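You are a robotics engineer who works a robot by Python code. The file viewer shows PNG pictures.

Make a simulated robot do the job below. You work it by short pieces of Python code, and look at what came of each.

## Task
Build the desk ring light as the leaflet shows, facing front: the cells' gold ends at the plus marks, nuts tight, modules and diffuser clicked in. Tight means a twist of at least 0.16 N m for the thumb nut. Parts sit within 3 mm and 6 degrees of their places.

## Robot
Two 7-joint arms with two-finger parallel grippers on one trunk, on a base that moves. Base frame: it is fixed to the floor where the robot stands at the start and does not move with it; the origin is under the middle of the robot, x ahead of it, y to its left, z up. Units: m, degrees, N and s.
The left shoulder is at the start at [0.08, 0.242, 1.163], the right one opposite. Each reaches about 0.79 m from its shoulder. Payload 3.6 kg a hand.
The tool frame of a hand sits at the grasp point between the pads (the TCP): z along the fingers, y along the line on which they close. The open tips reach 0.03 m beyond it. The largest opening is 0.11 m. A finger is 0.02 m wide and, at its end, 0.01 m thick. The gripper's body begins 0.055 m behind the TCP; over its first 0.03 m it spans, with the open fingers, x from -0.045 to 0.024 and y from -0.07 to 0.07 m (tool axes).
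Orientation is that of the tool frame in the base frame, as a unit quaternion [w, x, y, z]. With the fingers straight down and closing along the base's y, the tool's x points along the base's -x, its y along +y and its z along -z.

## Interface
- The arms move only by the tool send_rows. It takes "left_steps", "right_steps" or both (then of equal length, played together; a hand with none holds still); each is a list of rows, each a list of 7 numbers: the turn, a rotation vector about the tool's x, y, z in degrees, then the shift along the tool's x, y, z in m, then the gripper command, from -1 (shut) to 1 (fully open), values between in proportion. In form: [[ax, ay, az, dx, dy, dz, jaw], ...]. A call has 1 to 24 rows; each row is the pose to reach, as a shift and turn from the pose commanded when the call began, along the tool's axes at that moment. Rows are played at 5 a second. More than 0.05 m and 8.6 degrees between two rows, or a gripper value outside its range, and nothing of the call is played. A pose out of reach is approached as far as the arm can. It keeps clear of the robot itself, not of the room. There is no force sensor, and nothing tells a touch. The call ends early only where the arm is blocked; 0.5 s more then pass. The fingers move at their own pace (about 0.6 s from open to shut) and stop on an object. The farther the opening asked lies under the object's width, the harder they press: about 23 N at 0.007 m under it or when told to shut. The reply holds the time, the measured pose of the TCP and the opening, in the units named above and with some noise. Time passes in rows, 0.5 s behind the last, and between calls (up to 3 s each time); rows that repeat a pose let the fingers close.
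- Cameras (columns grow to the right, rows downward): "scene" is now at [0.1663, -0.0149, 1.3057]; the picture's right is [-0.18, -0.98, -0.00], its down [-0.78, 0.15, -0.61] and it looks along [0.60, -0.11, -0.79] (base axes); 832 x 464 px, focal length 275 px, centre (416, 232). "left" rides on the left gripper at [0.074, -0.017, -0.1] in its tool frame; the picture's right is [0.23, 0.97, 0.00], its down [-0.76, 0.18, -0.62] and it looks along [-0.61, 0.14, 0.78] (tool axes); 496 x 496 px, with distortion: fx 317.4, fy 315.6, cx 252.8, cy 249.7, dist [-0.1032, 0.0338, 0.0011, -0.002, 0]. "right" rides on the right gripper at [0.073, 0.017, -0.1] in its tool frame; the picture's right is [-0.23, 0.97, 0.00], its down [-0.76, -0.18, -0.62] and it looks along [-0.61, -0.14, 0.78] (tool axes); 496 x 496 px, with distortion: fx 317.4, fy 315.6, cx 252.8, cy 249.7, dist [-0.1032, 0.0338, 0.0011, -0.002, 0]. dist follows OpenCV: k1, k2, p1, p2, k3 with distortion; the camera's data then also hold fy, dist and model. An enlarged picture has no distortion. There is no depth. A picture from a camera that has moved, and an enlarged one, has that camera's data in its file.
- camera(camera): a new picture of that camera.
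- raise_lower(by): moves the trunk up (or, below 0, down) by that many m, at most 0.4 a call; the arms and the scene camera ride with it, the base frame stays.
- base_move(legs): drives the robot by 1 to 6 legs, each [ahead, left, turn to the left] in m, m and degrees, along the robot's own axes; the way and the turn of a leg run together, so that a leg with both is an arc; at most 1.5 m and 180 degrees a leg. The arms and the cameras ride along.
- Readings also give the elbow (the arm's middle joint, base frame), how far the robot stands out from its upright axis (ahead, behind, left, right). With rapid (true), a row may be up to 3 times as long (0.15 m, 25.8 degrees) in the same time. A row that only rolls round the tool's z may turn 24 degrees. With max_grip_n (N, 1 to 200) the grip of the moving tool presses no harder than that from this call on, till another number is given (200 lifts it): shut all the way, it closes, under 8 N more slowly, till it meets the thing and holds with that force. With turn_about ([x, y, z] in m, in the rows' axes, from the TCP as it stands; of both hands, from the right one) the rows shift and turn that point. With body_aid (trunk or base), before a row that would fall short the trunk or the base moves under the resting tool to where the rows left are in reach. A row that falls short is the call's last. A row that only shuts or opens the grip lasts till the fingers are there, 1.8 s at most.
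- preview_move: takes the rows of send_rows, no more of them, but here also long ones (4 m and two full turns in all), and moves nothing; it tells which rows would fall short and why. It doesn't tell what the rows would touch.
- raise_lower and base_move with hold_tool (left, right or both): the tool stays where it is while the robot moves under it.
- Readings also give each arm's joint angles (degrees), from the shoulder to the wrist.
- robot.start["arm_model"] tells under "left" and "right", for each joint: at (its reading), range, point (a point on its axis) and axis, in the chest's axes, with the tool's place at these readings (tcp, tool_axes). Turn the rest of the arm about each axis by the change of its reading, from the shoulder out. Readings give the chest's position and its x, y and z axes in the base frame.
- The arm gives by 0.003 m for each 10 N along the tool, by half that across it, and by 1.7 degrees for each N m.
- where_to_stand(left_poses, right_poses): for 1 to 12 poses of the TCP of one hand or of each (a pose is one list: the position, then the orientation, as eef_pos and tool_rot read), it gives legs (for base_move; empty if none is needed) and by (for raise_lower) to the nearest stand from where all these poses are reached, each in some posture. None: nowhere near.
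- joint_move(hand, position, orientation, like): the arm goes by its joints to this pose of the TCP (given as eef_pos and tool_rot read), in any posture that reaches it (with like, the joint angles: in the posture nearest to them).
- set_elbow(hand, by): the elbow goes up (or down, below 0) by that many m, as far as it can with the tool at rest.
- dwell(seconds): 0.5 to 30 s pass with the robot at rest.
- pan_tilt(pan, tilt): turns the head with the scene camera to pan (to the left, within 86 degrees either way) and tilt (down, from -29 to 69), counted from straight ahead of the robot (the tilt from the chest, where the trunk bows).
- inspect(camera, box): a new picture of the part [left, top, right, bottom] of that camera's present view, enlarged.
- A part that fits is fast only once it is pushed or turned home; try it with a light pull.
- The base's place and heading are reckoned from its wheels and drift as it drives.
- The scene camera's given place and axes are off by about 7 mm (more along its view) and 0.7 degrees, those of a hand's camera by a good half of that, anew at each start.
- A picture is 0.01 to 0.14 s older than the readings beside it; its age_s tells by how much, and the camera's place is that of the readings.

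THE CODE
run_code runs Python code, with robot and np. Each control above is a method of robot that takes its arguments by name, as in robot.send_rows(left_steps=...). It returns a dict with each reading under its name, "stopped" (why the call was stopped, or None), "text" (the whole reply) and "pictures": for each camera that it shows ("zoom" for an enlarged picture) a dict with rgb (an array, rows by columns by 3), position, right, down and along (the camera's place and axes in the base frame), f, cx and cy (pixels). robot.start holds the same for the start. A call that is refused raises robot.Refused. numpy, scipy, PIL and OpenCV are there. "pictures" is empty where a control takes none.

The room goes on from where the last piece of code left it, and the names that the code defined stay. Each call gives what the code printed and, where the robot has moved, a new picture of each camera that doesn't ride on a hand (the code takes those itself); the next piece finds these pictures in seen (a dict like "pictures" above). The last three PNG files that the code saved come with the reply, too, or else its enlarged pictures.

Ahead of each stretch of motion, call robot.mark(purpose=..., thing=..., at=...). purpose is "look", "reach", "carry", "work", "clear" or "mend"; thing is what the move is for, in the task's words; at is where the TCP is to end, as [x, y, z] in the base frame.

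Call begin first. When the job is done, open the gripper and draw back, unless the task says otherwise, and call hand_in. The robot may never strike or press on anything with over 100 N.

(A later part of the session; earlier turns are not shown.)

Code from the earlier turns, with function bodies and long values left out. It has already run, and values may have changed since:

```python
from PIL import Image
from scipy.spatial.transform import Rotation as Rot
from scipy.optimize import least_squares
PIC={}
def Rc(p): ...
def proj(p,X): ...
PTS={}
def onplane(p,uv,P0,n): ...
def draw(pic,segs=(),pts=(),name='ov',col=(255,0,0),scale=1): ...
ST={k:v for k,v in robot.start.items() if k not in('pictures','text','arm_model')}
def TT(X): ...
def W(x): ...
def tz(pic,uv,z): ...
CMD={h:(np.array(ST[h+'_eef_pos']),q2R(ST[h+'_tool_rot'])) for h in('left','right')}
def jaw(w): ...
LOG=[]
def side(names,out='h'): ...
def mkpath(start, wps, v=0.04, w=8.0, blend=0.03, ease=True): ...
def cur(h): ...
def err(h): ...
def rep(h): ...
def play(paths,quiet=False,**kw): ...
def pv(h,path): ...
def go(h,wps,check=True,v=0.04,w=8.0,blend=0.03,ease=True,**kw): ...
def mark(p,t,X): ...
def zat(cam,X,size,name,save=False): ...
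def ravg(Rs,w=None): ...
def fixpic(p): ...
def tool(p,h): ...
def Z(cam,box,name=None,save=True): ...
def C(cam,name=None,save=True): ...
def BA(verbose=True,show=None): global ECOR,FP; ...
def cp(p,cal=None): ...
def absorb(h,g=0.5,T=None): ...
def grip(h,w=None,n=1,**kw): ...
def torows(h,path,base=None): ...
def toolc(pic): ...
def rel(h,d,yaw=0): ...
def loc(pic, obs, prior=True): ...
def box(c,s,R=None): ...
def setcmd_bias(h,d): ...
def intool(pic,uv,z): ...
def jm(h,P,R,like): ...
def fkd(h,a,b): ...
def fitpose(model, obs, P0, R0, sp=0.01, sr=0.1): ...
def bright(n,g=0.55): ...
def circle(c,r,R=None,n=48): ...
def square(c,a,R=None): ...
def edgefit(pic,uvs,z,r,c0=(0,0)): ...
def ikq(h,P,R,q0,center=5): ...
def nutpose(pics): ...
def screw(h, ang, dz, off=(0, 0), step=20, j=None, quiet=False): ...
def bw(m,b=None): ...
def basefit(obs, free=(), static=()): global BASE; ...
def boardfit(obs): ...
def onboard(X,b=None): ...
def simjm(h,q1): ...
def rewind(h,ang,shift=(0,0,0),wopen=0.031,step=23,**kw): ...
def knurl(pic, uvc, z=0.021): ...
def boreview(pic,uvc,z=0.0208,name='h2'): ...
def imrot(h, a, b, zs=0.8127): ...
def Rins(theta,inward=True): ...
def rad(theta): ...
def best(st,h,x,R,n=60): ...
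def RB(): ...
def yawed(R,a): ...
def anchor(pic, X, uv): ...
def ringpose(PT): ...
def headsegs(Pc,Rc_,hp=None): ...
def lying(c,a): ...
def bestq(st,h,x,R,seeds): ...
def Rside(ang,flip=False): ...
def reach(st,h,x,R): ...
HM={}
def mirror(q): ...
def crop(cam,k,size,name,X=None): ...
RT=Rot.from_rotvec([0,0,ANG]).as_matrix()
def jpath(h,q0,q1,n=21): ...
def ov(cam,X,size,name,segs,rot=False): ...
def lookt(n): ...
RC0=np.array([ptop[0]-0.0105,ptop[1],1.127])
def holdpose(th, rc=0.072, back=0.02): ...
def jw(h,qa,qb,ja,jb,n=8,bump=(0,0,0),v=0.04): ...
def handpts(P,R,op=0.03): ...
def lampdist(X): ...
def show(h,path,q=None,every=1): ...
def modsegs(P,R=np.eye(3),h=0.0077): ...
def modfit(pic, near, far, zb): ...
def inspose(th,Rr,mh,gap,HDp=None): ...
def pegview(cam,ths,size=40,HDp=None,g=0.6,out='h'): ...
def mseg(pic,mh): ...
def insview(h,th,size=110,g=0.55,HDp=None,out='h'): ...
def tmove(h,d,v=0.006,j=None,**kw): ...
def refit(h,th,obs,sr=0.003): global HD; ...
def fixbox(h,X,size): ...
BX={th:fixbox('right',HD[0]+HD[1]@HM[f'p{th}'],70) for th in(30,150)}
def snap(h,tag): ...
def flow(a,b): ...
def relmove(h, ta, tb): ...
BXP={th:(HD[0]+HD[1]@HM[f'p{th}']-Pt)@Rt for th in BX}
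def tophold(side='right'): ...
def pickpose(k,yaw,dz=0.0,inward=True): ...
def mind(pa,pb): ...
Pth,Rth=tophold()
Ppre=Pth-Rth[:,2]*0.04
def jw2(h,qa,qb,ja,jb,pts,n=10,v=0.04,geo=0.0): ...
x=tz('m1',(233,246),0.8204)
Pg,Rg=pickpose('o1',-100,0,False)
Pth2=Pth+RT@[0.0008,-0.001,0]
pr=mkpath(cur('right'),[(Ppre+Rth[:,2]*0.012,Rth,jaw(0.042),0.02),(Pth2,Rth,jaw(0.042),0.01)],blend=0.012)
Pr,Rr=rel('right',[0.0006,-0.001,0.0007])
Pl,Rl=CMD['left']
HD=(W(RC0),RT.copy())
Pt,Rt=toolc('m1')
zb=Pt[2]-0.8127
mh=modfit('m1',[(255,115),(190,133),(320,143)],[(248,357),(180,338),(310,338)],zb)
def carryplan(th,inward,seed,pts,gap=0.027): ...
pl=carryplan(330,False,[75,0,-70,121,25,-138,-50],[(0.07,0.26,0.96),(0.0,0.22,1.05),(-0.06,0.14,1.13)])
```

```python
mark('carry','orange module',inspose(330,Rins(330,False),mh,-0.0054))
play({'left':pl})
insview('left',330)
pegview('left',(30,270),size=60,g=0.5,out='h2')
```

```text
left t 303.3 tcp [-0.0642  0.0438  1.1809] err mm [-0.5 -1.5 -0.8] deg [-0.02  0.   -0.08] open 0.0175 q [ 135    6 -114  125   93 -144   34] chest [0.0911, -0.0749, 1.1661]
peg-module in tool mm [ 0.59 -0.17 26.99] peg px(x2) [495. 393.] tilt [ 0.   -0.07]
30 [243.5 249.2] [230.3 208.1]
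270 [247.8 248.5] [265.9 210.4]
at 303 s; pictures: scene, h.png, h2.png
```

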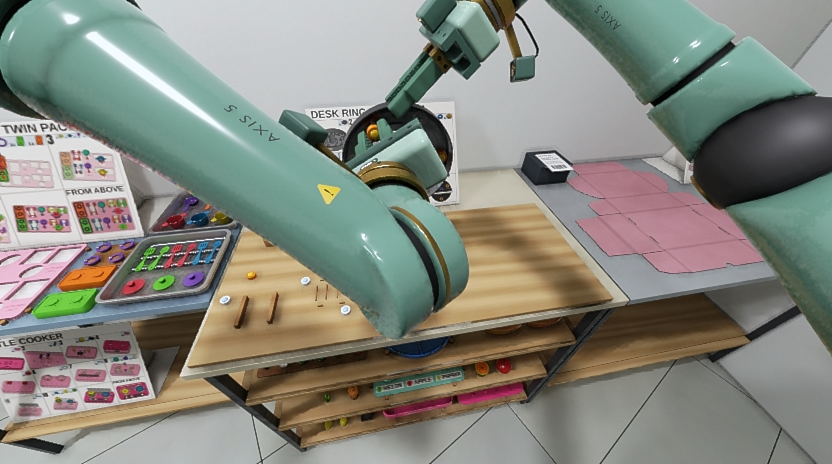

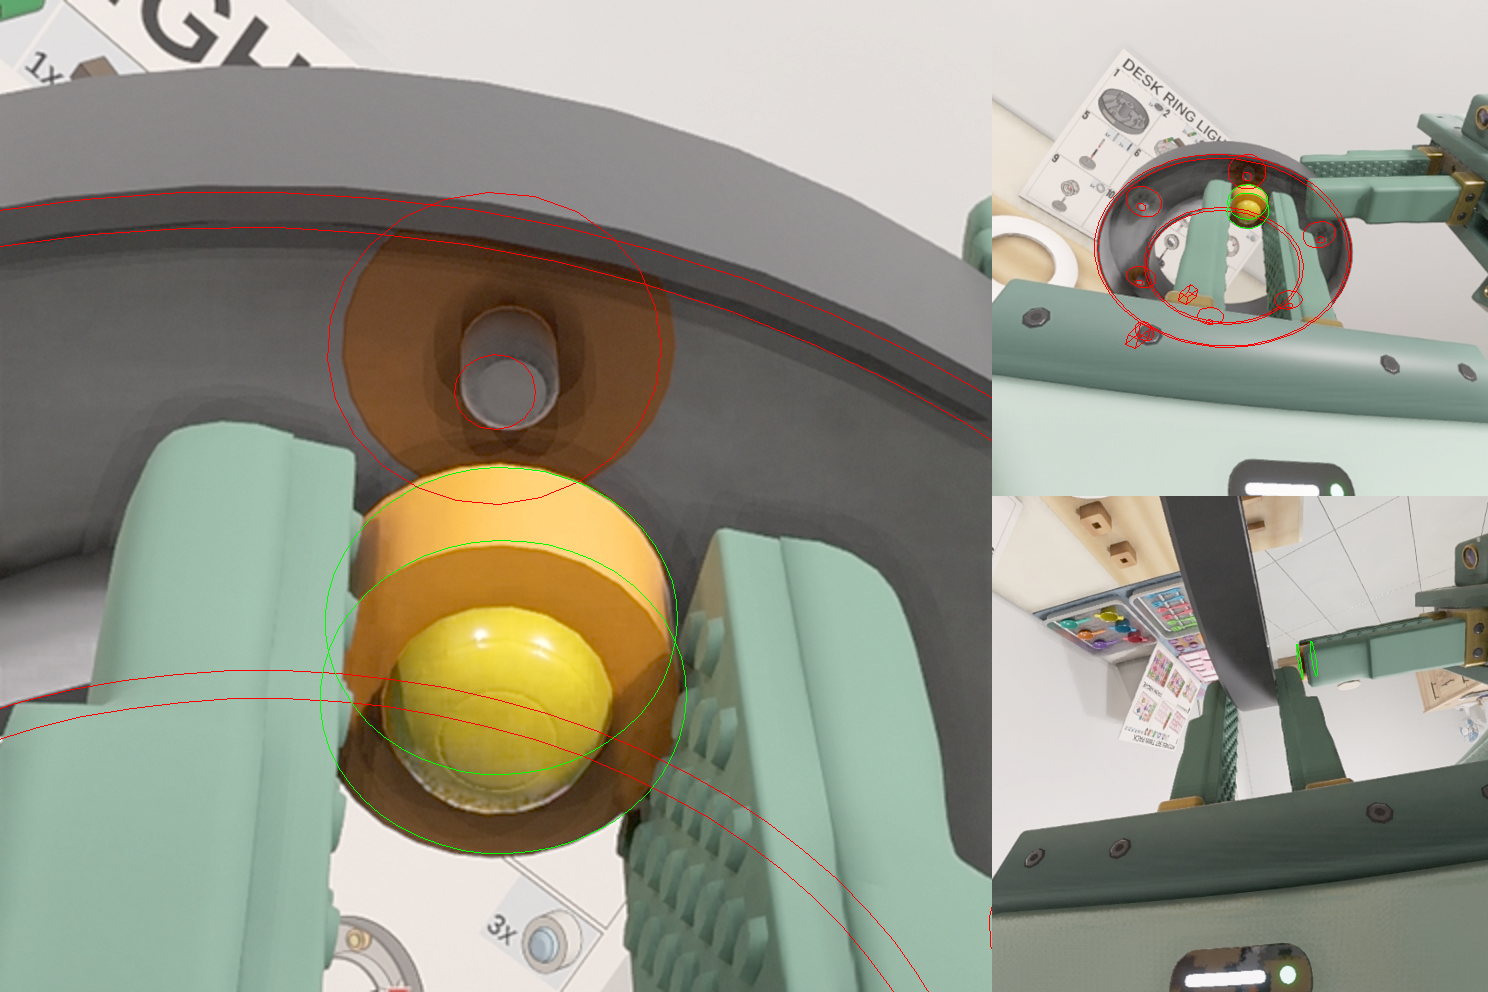

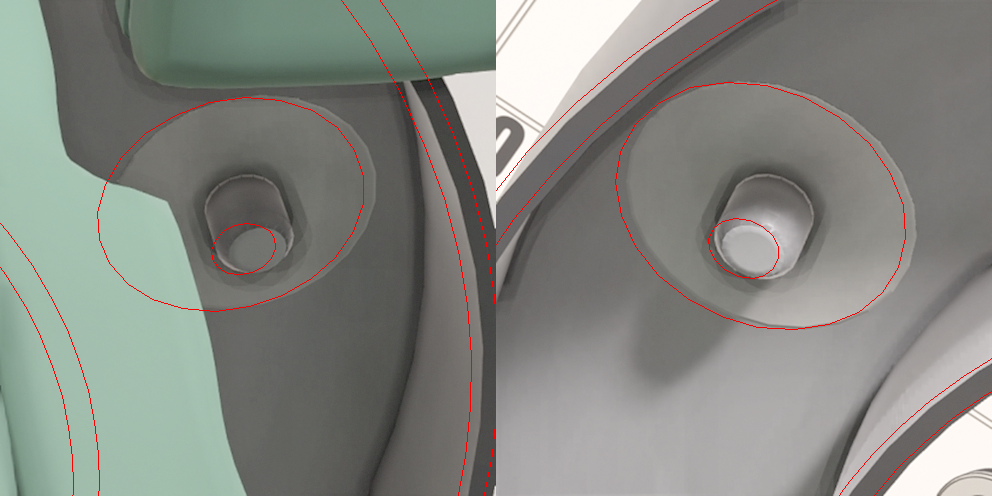

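```python
mh[1]=0.0001
d=refit('left',330,[('f1','p330',(254.8,195.3)),('g30','p30',(256,246)),('g30','c30',(243,206)),('g270','p270',(256,246)),('g270','c270',(275,209))],sr=0.006)
tmove('left',d-[0,0,0.0022],v=0.007)
insview('left',330,size=130)
pegview('left',(30,270),size=60,g=0.5,out='h2')
```

```text
fit res [-0.2 -0.7  0.1  0.6 -0.2 -0.2  0.5  0.5 -0.2 -0.3]
ring [-0.3 -0.4  0.9] [ 0.   -0.04  0.15] peg-module [ 1.22  0.77 26.53]
left t 304.5 tcp [-0.0396  0.0459  1.1835] err mm [-0.2  0.7  0.4] deg [ 0.17 -0.01  0.1 ] open 0.0175 q [ 131    9 -113  122   85 -139   25] chest [0.0915, -0.0747, 1.1661]
peg-module in tool mm [-1.6   0.75  2.09] peg px(x2) [495. 508.] tilt [ 0.1  -0.07]
30 [244.  247.9] [228.1 197.5]
270 [252.8 251. ] [274.9 203.1]
at 305 s; pictures: scene, h.png, h2.png
```

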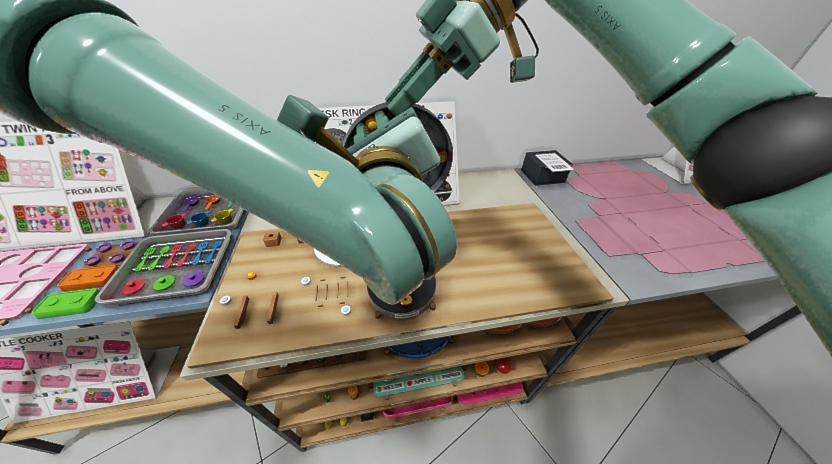

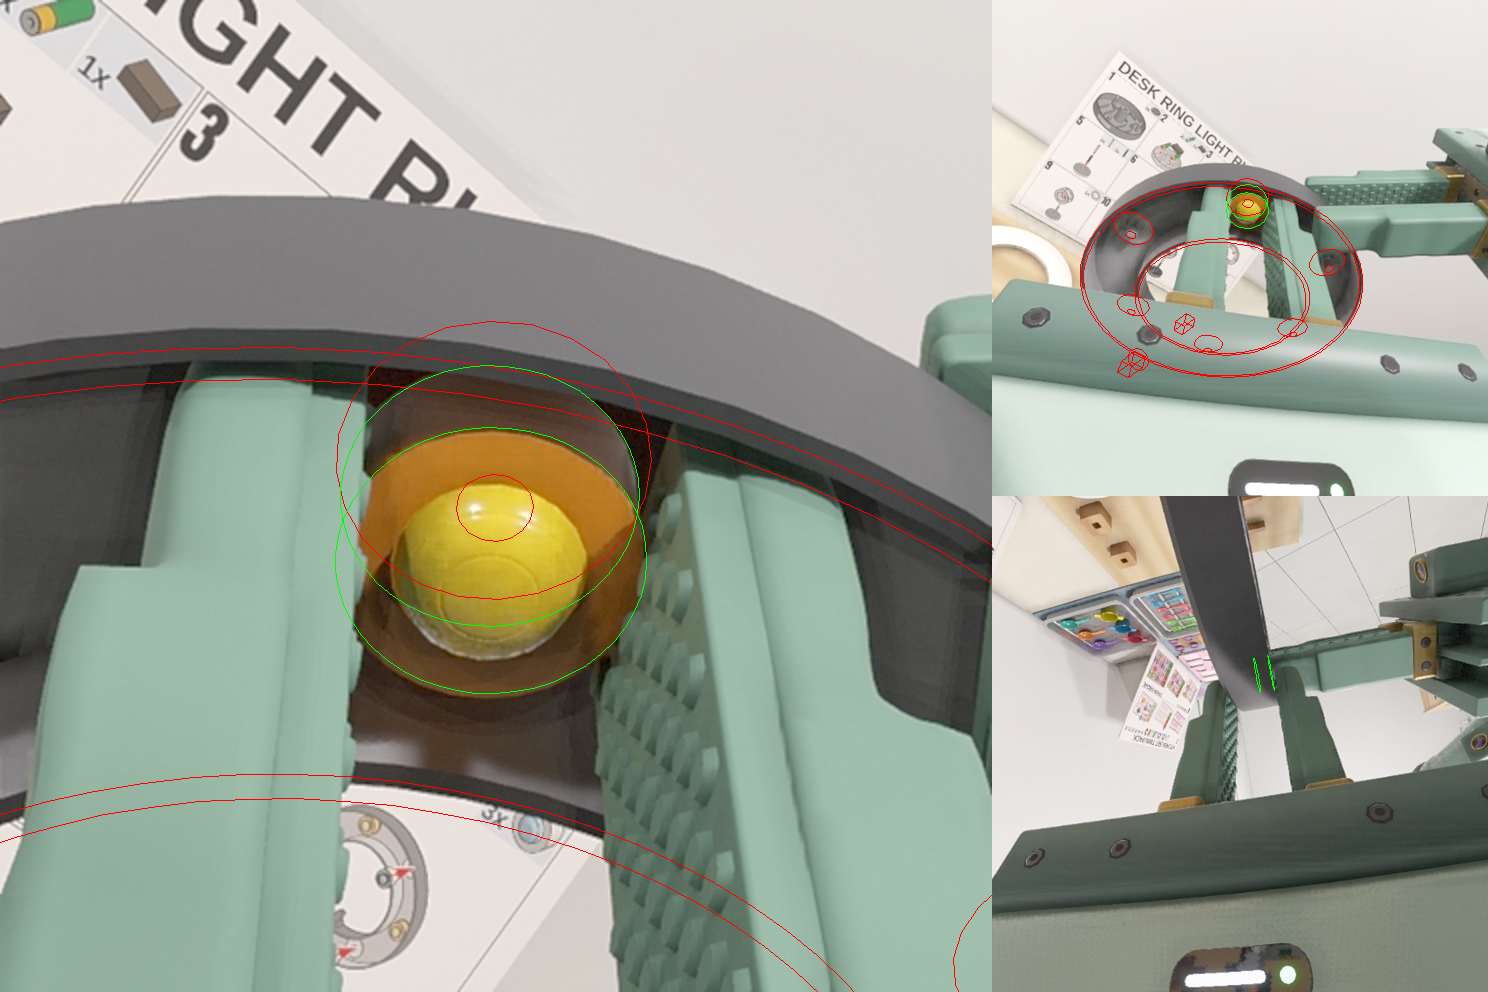

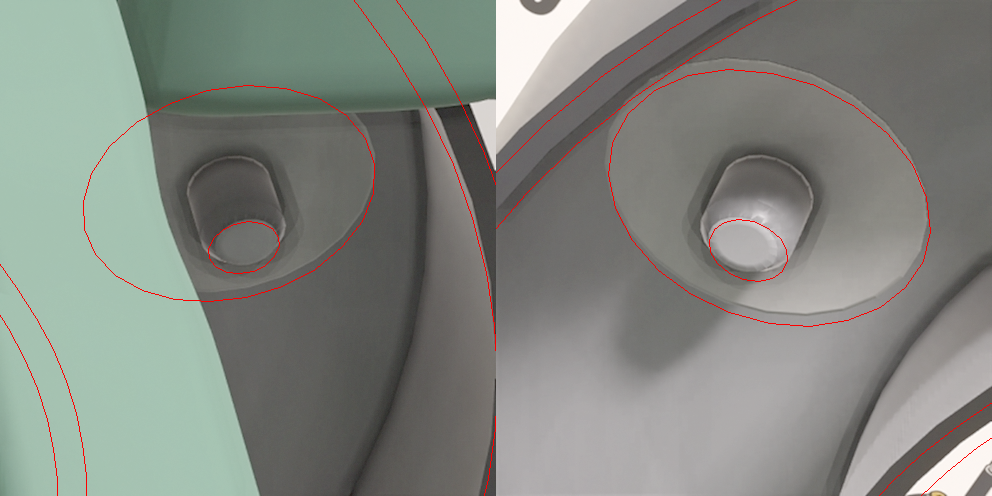

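```python
def fit2(obs,P0,R0,sp=0.002,sr=0.004):
    ang=np.linspace(0,2*np.pi,721)
    def res(x):
        R=R0@Rot.from_rotvec(x[3:]).as_matrix(); r=[]
        for pic,k,uv in obs:
            p=cp(pic)
            if isinstance(k,str):
                X=P0+x[:3]+R@HM[k]; r.extend((proj(p,X)[0]-uv)/np.hypot(1,p['f']*0.0001/np.linalg.norm(X-p['position'])))
            else:
                rr,xx=k if isinstance(k,tuple) else (k,0.0)
                X=onplane(p,uv,P0+x[:3]+R[:,0]*xx,R[:,0]); l=(X-P0-x[:3])@R; r.append((np.hypot(l[1],l[2])-rr)/0.00017)
        return np.r_[r,x[:3]/sp,x[3:]/sr]
    s=least_squares(res,np.zeros(6),x_scale=0.001); print('fit res',s.fun[:-6].round(1))
    return P0+s.x[:3],R0@Rot.from_rotvec(s.x[3:]).as_matrix()
def refit(h,th,obs,sr=0.004):
    global HD
    HD=fit2(obs,*HD,0.002,sr); Pt,Rt=toolc(obs[0][0]); d=(HD[0]+HD[1]@HM[f'p{th}']-Pt)@Rt-mh
    print('ring',((TT(HD[0])-RC0)*1000).round(1),np.degrees(Rot.from_matrix(RT.T@HD[1]).as_rotvec()).round(2),'peg-module',(d*1000).round(2)); return d
d=refit('left',330,[('g30','p30',(243,242)),('g270','p270',(249,243)),('g270','c270',(272,192)),('g30','c30',(228,189)),('f1',0.08,(125,164)),('f1',0.08,(400,219)),('f1',0.05,(190,383)),('f1',0.048,(190,394))])
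```

```text
fit res [ 0.3 -1.3  0.1 -1.7 -0.2  0.4 -0.3  0.4  0.9 -1.1  0.6  2. ]
ring [-0.3  0.3  1.4] [-0.03  0.15 -0.1 ] peg-module [-0.95  0.42  2.43]
at 305 s; pictures: none, as the robot has not moved
```

```python
def seat1(h,th,d,nb,over=0.001):
    global BX,BXP
    P,R,J=cur(h); z=d[2]+0.0054+over
    mark('work',THING,P+R@[d[0],d[1],z])
    go(h,[(P+R@[d[0],d[1],max(d[2]-0.0008,0.0005)],R,J,0.001),(P+R@[d[0],d[1],z],R,J,0.0015)],check=False,blend=0.0003)
    o='left' if h=='right' else 'right'
    print(fkd(h,LOG[-2],LOG[-1]),fkd(o,LOG[-2],LOG[-1]))
    insview(h,th,size=130)
    pegview(h,nb,size=60,g=0.5,out='h2')
    BX={t:fixbox(h,HD[0]+HD[1]@HM[f'p{t}'],70) for t in nb}; snap(h,'a')
    Pt,Rt=toolc('f1'); BXP={t:(HD[0]+HD[1]@HM[f'p{t}']-Pt)@Rt for t in BX}
THING='orange module'
seat1('left',330,d,(30,270))
```

```text
left t 306.5 tcp [-0.0318  0.045   1.1842] err mm [-1.2  0.6  1.7] deg [ 0.09 -0.16 -0.12] open 0.0175 q [ 130   10 -113  121   82 -138   22] chest [0.0913, -0.0747, 1.1661]
[ 8.3872 -0.9864 -0.7312] [ 0.9371  0.107  -0.2168]
peg-module in tool mm [-0.38 -0.69 -5.2 ] peg px(x2) [486. 524.] tilt [-0.25 -0.1 ]
30 [246.1 248. ] [229.1 194.8]
270 [253.6 246. ] [278.  195.3]
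at 306 s; pictures: scene, h.png, h2.png
```

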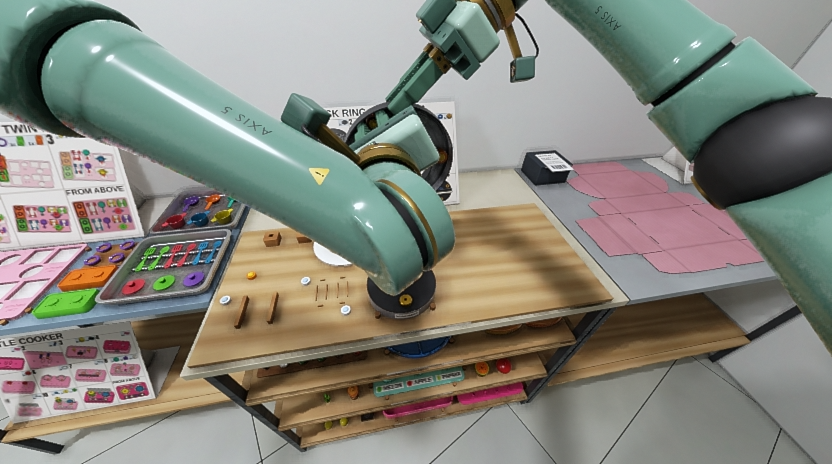

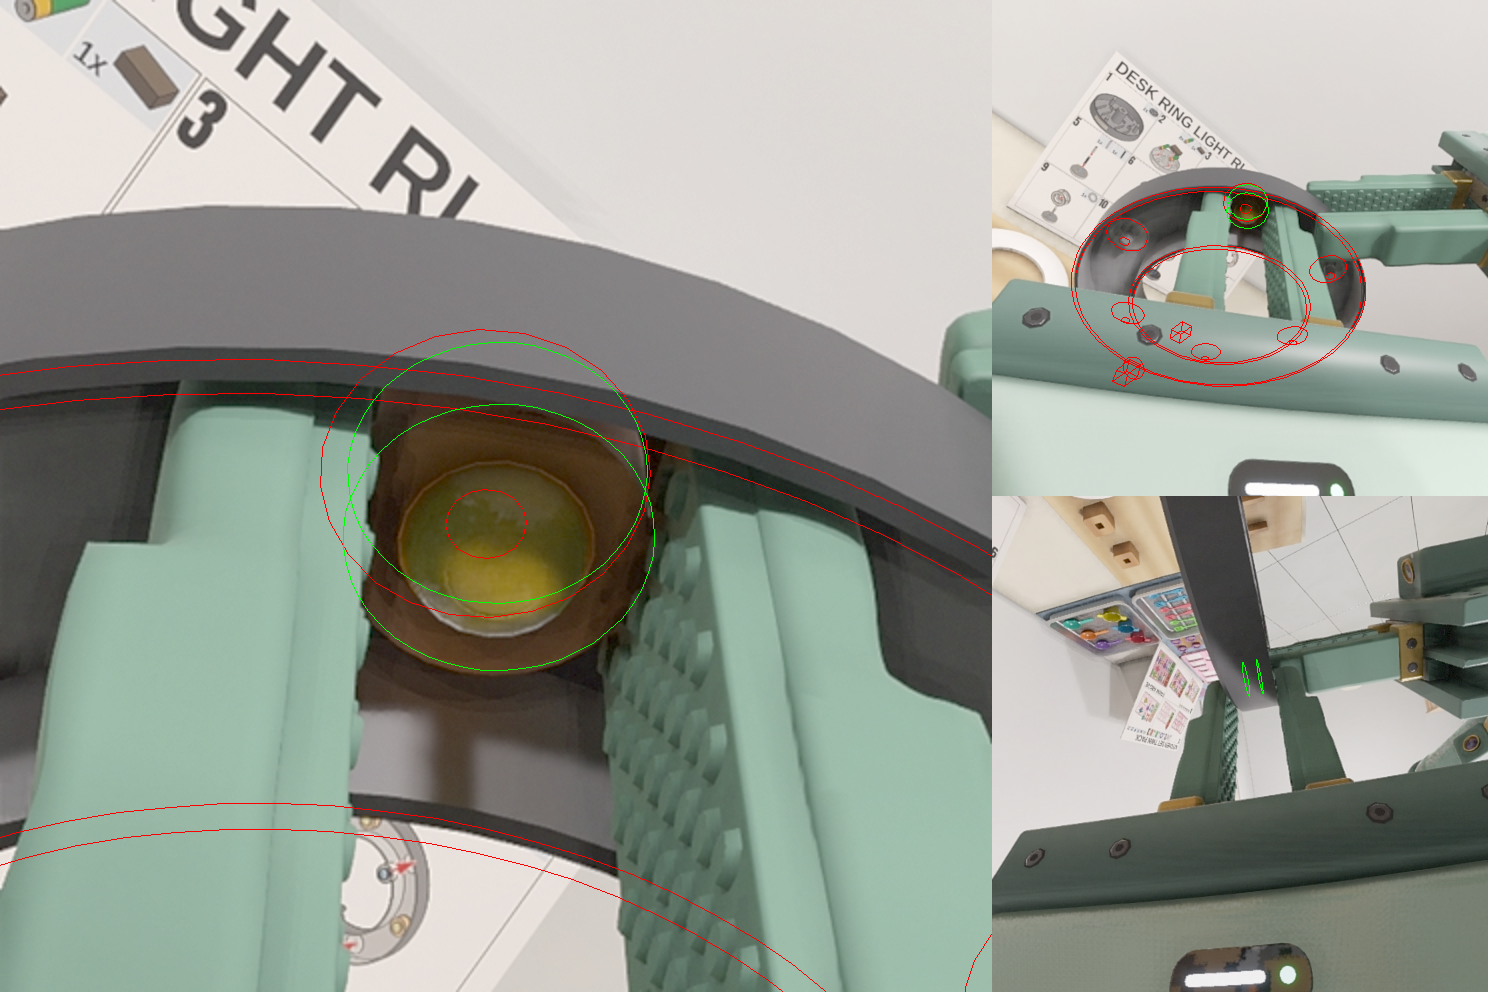

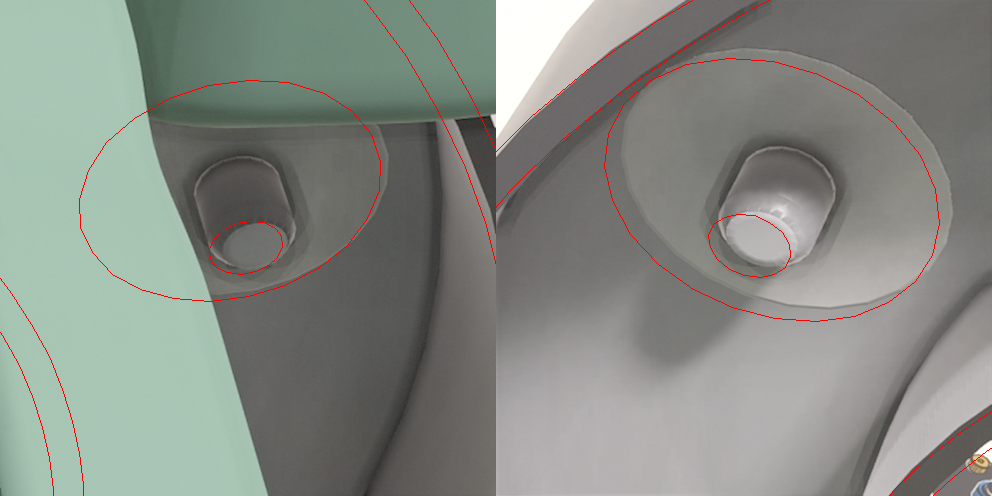

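```python
d=refit('left',330,[('g30','p30',(252,243)),('g270','p270',(269,236)),('g270','c270',(291,182)),('g30','c30',(237,187)),('f1',0.08,(125,173.5)),('f1',0.08,(400,220.5)),('f1',0.05,(190,397)),('f1',0.048,(190,409))],sr=0.008)
def press(h,dz,ta,tb,v=0.0012):
    o='left' if h=='right' else 'right'
    tmove(h,[0,0,dz],v=v); print('hand',fkd(h,LOG[-2],LOG[-1]).round(2),'holder',fkd(o,LOG[-2],LOG[-1]).round(2),'holder opening',ST[o+'_opening'])
    snap(h,tb); return relmove(h,ta,tb)
if d[2]<-0.003:
    press('left',0.005,'a','b')
    insview('left',330,size=130)
```

```text
fit res [ 0.8 -1.5 -0.4 -1.5  0.6  0.9 -0.6  0.6 -1.3  0.7  0.7  1.5]
ring [0.2 0.  2. ] [ 0.25  0.62 -0.29] peg-module [-0.03  0.17 -4.16]
left t 307.8 tcp [-0.0296  0.0446  1.1837] err mm [-4.   0.2  1.2] deg [ 0.26 -0.11 -0.29] open 0.0175 q [ 130   10 -113  121   81 -137   21] chest [0.0912, -0.0747, 1.1661]
hand [ 1.99 -1.08  0.29] holder [ 1.52 -1.5   0.11] holder opening 0.0196
30 [2 5] 1.0; 270 [ 2 -2] 1.0; xyz [ 0.06  0.16 -0.19] z only -0.15
peg-module in tool mm [ 0.76 -0.44 -6.02] peg px(x2) [495. 524.] tilt [-0.66 -0.37]
at 308 s; pictures: scene, h.png
```

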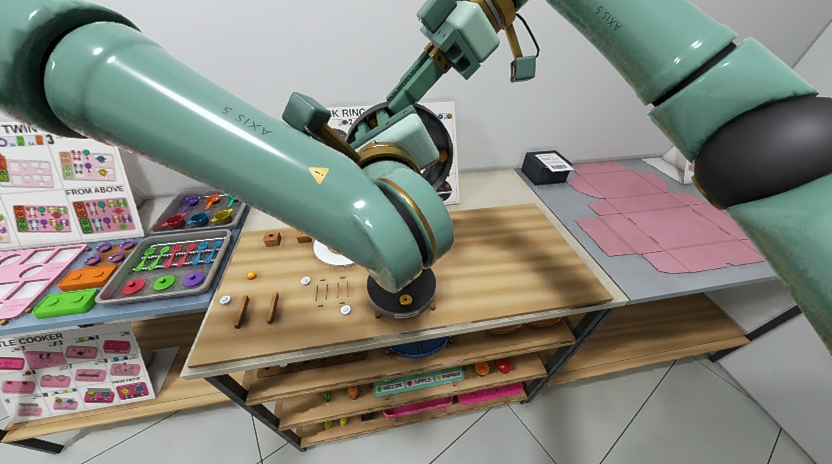

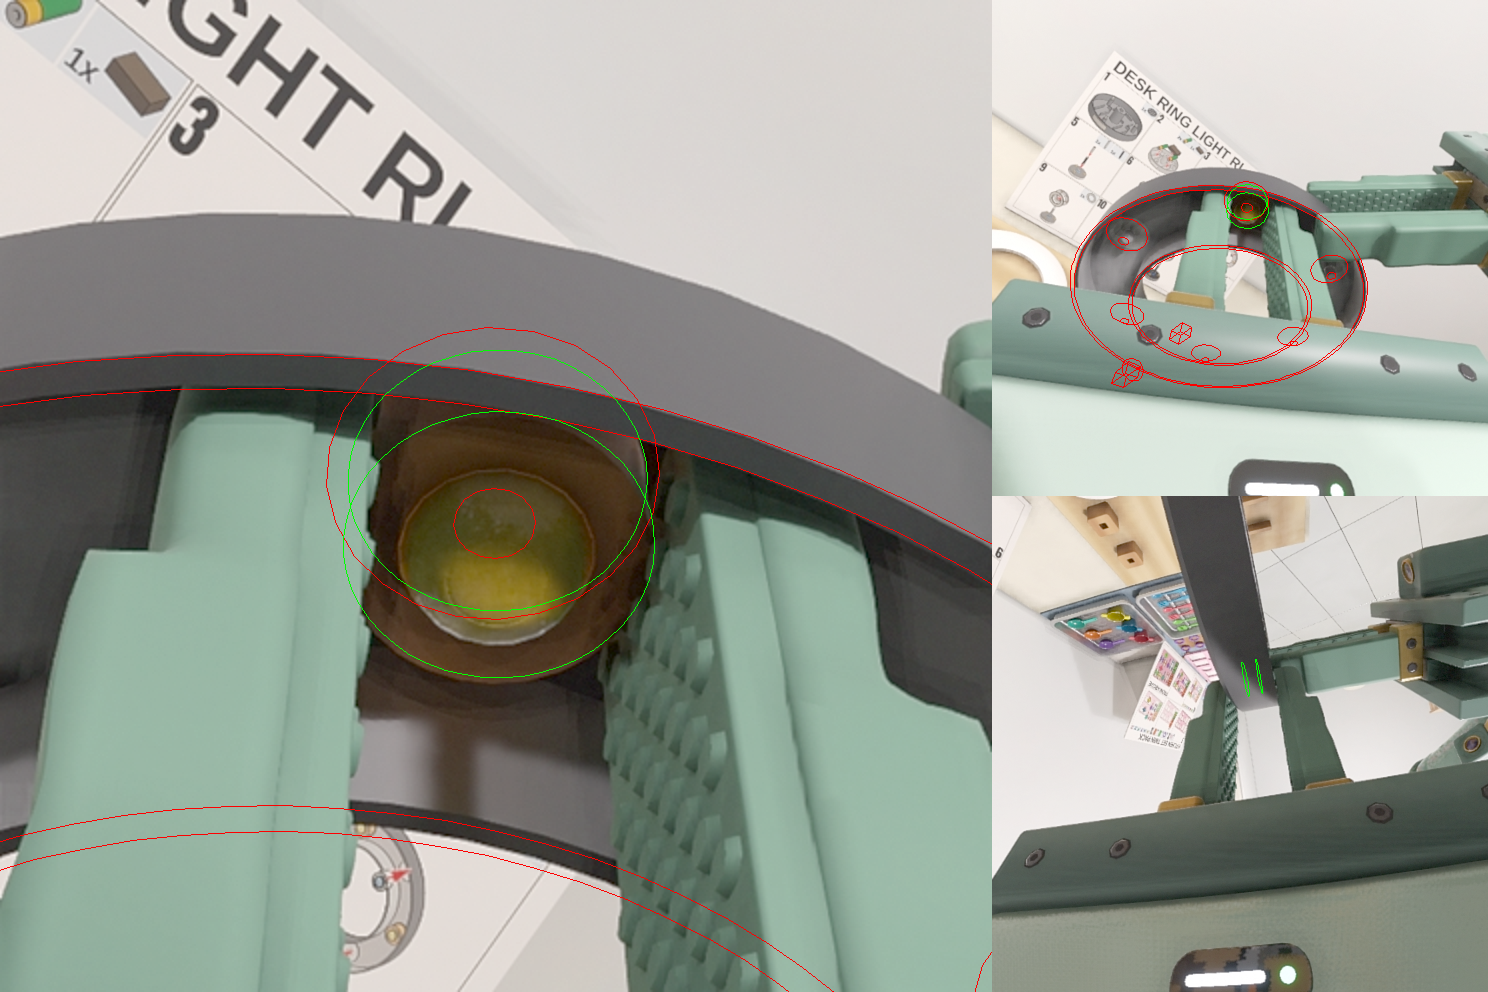

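```python
Pt,Rt=toolc(C('left','f0',False)); Xm=Pt+Rt@(mh-[0,0,0.0077])
zat('left',Xm,84,'n1')
zat('right',Pt+Rt@[0,0.01,0.008],84,'n2')
fseg=[Pt+np.array([[x,y,0.03],[x,y,0.005]])@Rt.T for x in(-0.01,0.01) for y in(0.0088,0.0188)]+[Pt+np.array([[-0.01,0.0188,0.005],[0.01,0.0188,0.005]])@Rt.T]
a=Image.fromarray(bright('n1',0.45)).resize((992,992),Image.BICUBIC)
PIC['tmp']=dict(PIC['n2']); PIC['tmp']['rgb']=bright('n2',0.5)
side([a,draw('tmp',fseg+headsegs(*HD)[:4],name=None,scale=2)],'h')
```

```text
at 308 s; pictures: h.png
```

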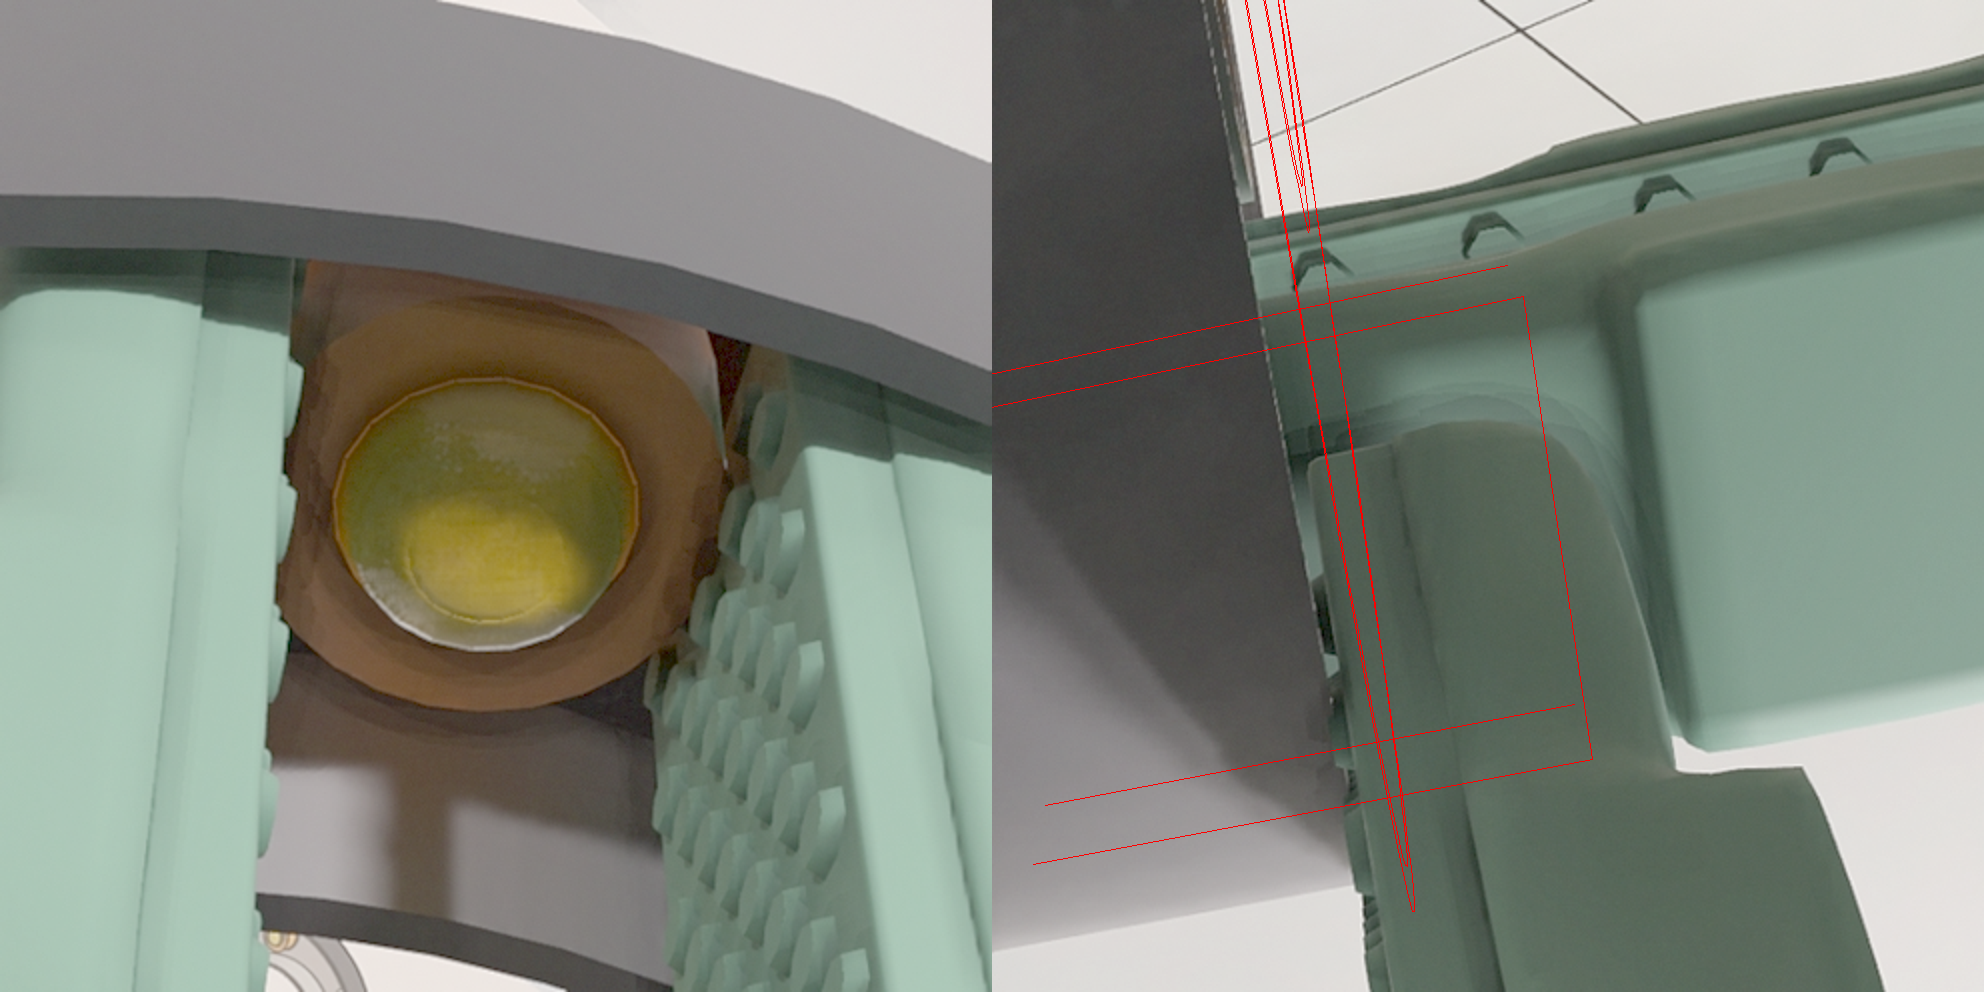

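```python
h2=lambda x,y:((x-0.5)/2,(y-0.5)/2)
pegview('left',(30,270),size=60,g=0.5,out='h2')
rims=[('n1',0.08,h2(217,198)),('n1',0.08,h2(445,221)),('n1',0.08,h2(663,264)),('n1',0.08,h2(875,325)),('n1',0.078,h2(480,278)),('n1',0.078,h2(250,251)),('n1',0.05,h2(300,896)),('n1',0.05,h2(500,924)),('n1',0.048,h2(300,933)),('n1',0.048,h2(500,968))]
Hq=fit2(rims,*HD,0.002,0.008)
def moddepth(pic,Hq,th,pts):
    p=cp(pic); out=[]
    def res(x):
        r=[]
        for uv in pts:
            X=onplane(p,uv,Hq[0]+Hq[1][:,0]*x[0],Hq[1][:,0]); l=(X-Hq[0])@Hq[1]-rad(th)*0.064-x[1]*np.cross([1,0,0],rad(th)); r.append(np.hypot(l[1],l[2])-x[2])
        return r
    s=least_squares(res,[0.01,0,0.0095],x_scale=0.001); print('top face x, side offset, radius',(s.x*1000).round(2),(s.fun*1000).round(2))
moddepth('n1',Hq,330,[h2(490,712),h2(490,295),h2(350,670),h2(620,675),h2(660,362),h2(340,345)])
```

```text
30 [248.4 245.9] [230.5 192.6]
270 [250.  251.2] [274.4 200.5]
fit res [ 0.1 -0.1 -0.5 -0.6  0.1  0.3 -0.8  1.1  0.   0.2]
top face x, side offset, radius [7.81 0.27 9.41] [ 0.12  0.14 -0.13  0.01 -0.13 -0.01]
at 308 s; pictures: h2.png
```

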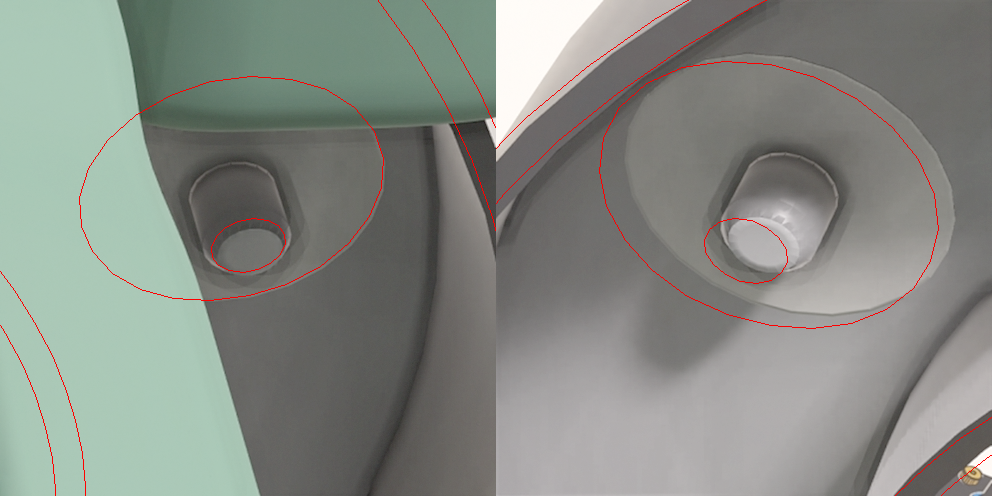

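```python
press('left',0.002,'b','c')
press('left',-0.012,'c','d',v=0.0028)
insview('left',330,size=130)
```

```text
left t 308.4 tcp [-0.0277  0.0436  1.1843] err mm [-4.1 -0.8  1.8] deg [ 0.18 -0.14 -0.36] open 0.0176 q [ 130   10 -113  120   80 -136   21] chest [0.0912, -0.0746, 1.1661]
hand [1.3  0.57 0.1 ] holder [0.58 0.06 0.08] holder opening 0.0196
30 [2 5] 1.0; 270 [ 1 -1] 1.0; xyz [ 0.08  0.12 -0.28] z only -0.22
left t 309.8 tcp [-0.0333  0.0448  1.1839] err mm [2.3 0.4 1.4] deg [ 0.19 -0.05  0.29] open 0.0175 q [ 130    9 -113  121   83 -139   24] chest [0.0914, -0.0748, 1.1661]
hand [-5.92  0.88 -0.12] holder [-4.47  2.06  0.04] holder opening 0.0196
30 [-3 -8] 1.0; 270 [-3  7] 1.0; xyz [-0.25 -0.2   0.25] z only 0.04
peg-module in tool mm [ 0.23  0.8  -2.6 ] peg px(x2) [503. 514.] tilt [-0.87  0.17]
at 310 s; pictures: scene, h.png
```

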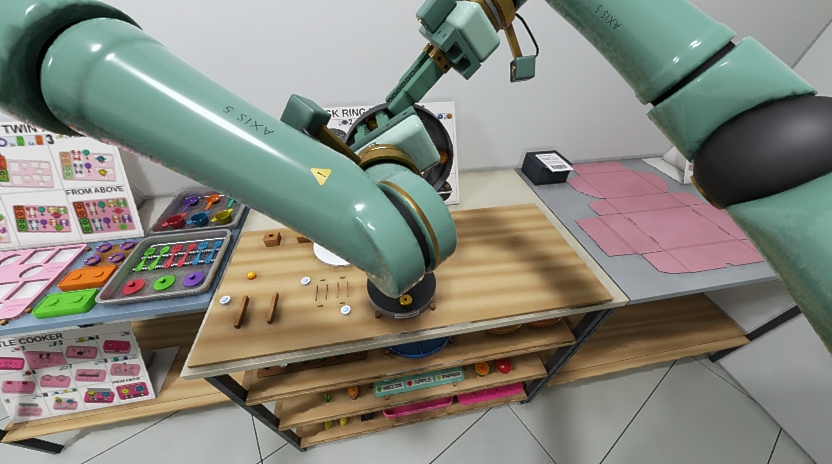

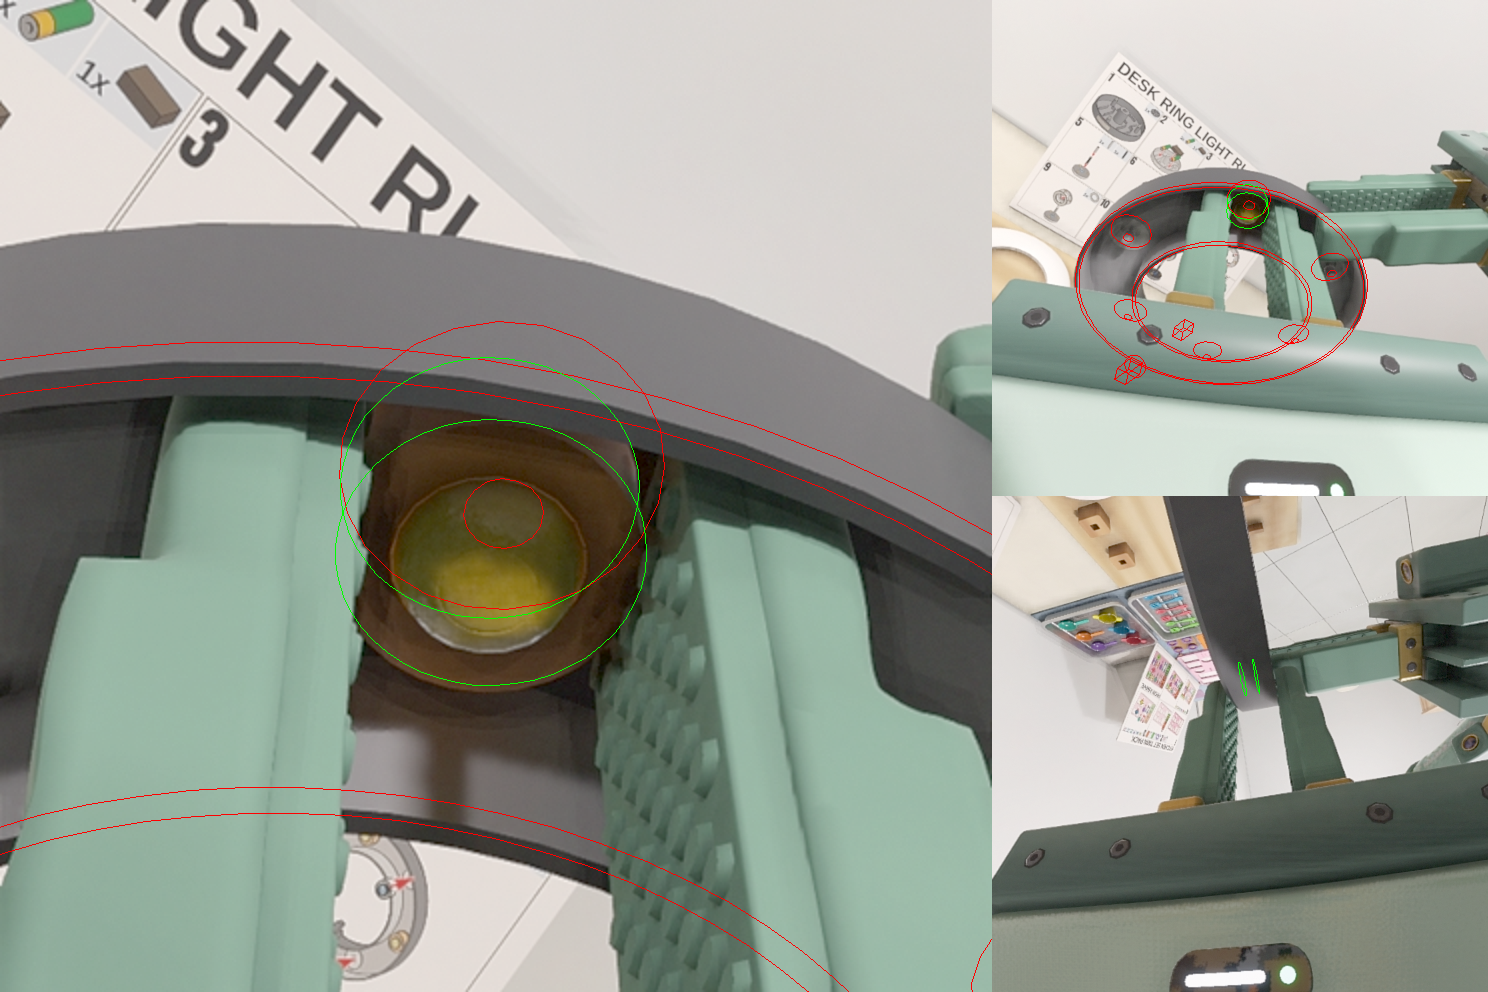

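```python
def nextplan(k,yaw,inward,pts,seed=[85,36,-80,65,110,-103,-30],dz=0.035,target=None,jend=None):
    P,R,_=cur('left'); jo=jaw(0.0215); Pp,Rp=pickpose(k,yaw,dz,inward) if target is None else target
    je=jaw(0.031) if jend is None else jend
    Pr=P+R@[0,0,-0.036]
    qa,_=ikq('left',Pr,R,ST['left_joint angles'],0); qb,ok=ikq('left',Pp+[0,0,0.02],Rp,seed,0); print(qa.round(),qb.round(),ok)
    p=mkpath((P,R,jo),[(P+R@[0,0,-0.006],R,jo,0.006),(P+R@[0,0,-0.022],R,jo,0.012),(Pr,R,jo,0.025)]+jw2('left',qa,qb,jo,je,pts)+[(Pp,Rp,je,0.012)],v=0.04,w=8.3,blend=0.012,ease=False)
    p=[(P,R,jo)]+p
    show('left',p,every=2); print(len(p),pv('left',p)); print(mind(p,[cur('right')])); return p
pl=nextplan('o2',-100,True,[(-0.06,0.155,1.13),(0.0,0.26,1.05),(0.06,0.325,0.965)])
```

```text
[ 135.    5. -113.  126.   96. -147.   36.] [  85.   46.  -79.   69.  114. -105.  -34.] True
0 [-0.036  0.044  1.183] z [ 1. -0.  0.] op 21.5 lamp 0 low 1.109 [ 130    9 -113  121   83 -139   23] 
2 [-0.053  0.044  1.183] z [ 1. -0.  0.] op 21.5 lamp 5 low 1.109 [ 132    7 -113  124   89 -142   29] 
4 [-0.071  0.078  1.168] z [ 0.99  0.09 -0.12] op 22.2 lamp 21 low 1.101 [ 137    9 -114  129  103 -143   38] 
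6 [-0.064  0.139  1.139] z [ 0.91  0.22 -0.35] op 23.5 lamp 32 low 1.088 [ 135   19 -112  132  109 -138   34] 
8 [-0.04   0.198  1.101] z [ 0.77  0.29 -0.56] op 24.8 lamp 39 low 1.067 [ 127   33 -109  130  108 -133   22] 
10 [-0.006  0.251  1.058] z [ 0.6   0.32 -0.73] op 26.0 lamp 57 low 1.022 [ 117   45 -103  123  104 -125    6] 
12 [0.031 0.296 1.009] z [ 0.4   0.28 -0.87] op 27.4 lamp 107 low 0.973 [ 108   50  -98  109  104 -114  -11] 
14 [0.064 0.329 0.956] z [ 0.19  0.18 -0.97] op 28.9 lamp 152 low 0.922 [ 100   50  -95   91  108 -105  -26] 
16 [0.084 0.348 0.907] z [ 0.02  0.03 -1.  ] op 30.7 lamp 210 low 0.877 [ 93  47 -92  72 116 -99 -36] 
18 [0.087 0.351 0.879] z [ 0. -0. -1.] op 31.0 lamp 222 low 0.849 [ 90  46 -92  68 116 -95 -39] 
19 every row is in reach
[6, 11, 9, 12, 45, 75, 74, 88, 104, 124, 142, 143, 157, 186, 216, 245, 278, 292, 295]
at 310 s; pictures: scene
```

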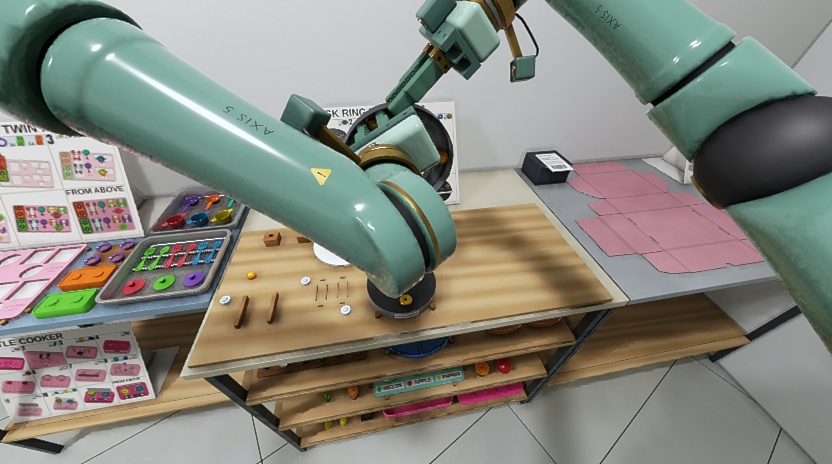

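```python
mark('reach','orange module',pickpose('o2',-100,0,True)[0])
play({'left':pl})
def lookmod(k):
    zat('left',PTS[k],70,'m1',False); print(proj(cp('m1'),PTS[k]))
    return draw('m1',modsegs(PTS[k]),name=None)
im=lookmod('o2'); HD=(W(RC0),RT.copy())
def seatsegs(H,ths):
    RY=H[1]@np.array([[0,0,1.],[1,0,0],[0,1,0]]); S=headsegs(*H)[:4]
    for th in ths: S+=circle(H[0]+H[1]@(rad(th)*0.064+[0.0095,0,0]),0.0095,RY,24)
    return S
ims=[im]
for th in(330,90):
    zat('scene',HD[0]+HD[1]@HM[f'p{th}'],40,f'v{th}'); PIC['tmp']=dict(PIC[f'v{th}']); PIC['tmp']['rgb']=bright(f'v{th}',0.6); ims.append(np.array(draw('tmp',seatsegs(HD,[th]),name=None))[:,184:648])
side(ims,'h')
pegview('scene',(270,210,150),out='h2')
```

```text
left t 314.1 tcp [0.0859 0.3525 0.8792] err mm [-1.   1.5  0. ] deg [0.16 0.01 0.08] open 0.0304 q [ 94  46 -98  69 118 -92 -39] chest [0.0921, -0.0733, 1.1642]
[[248.5181 249.2114]]
270 [414.  237.3] [413.2 216.8]
210 [417.  228.5] [413.7 206.8]
150 [417.1 232.9] [409.9 211.9]
at 314 s; pictures: scene, h.png, h2.png
```

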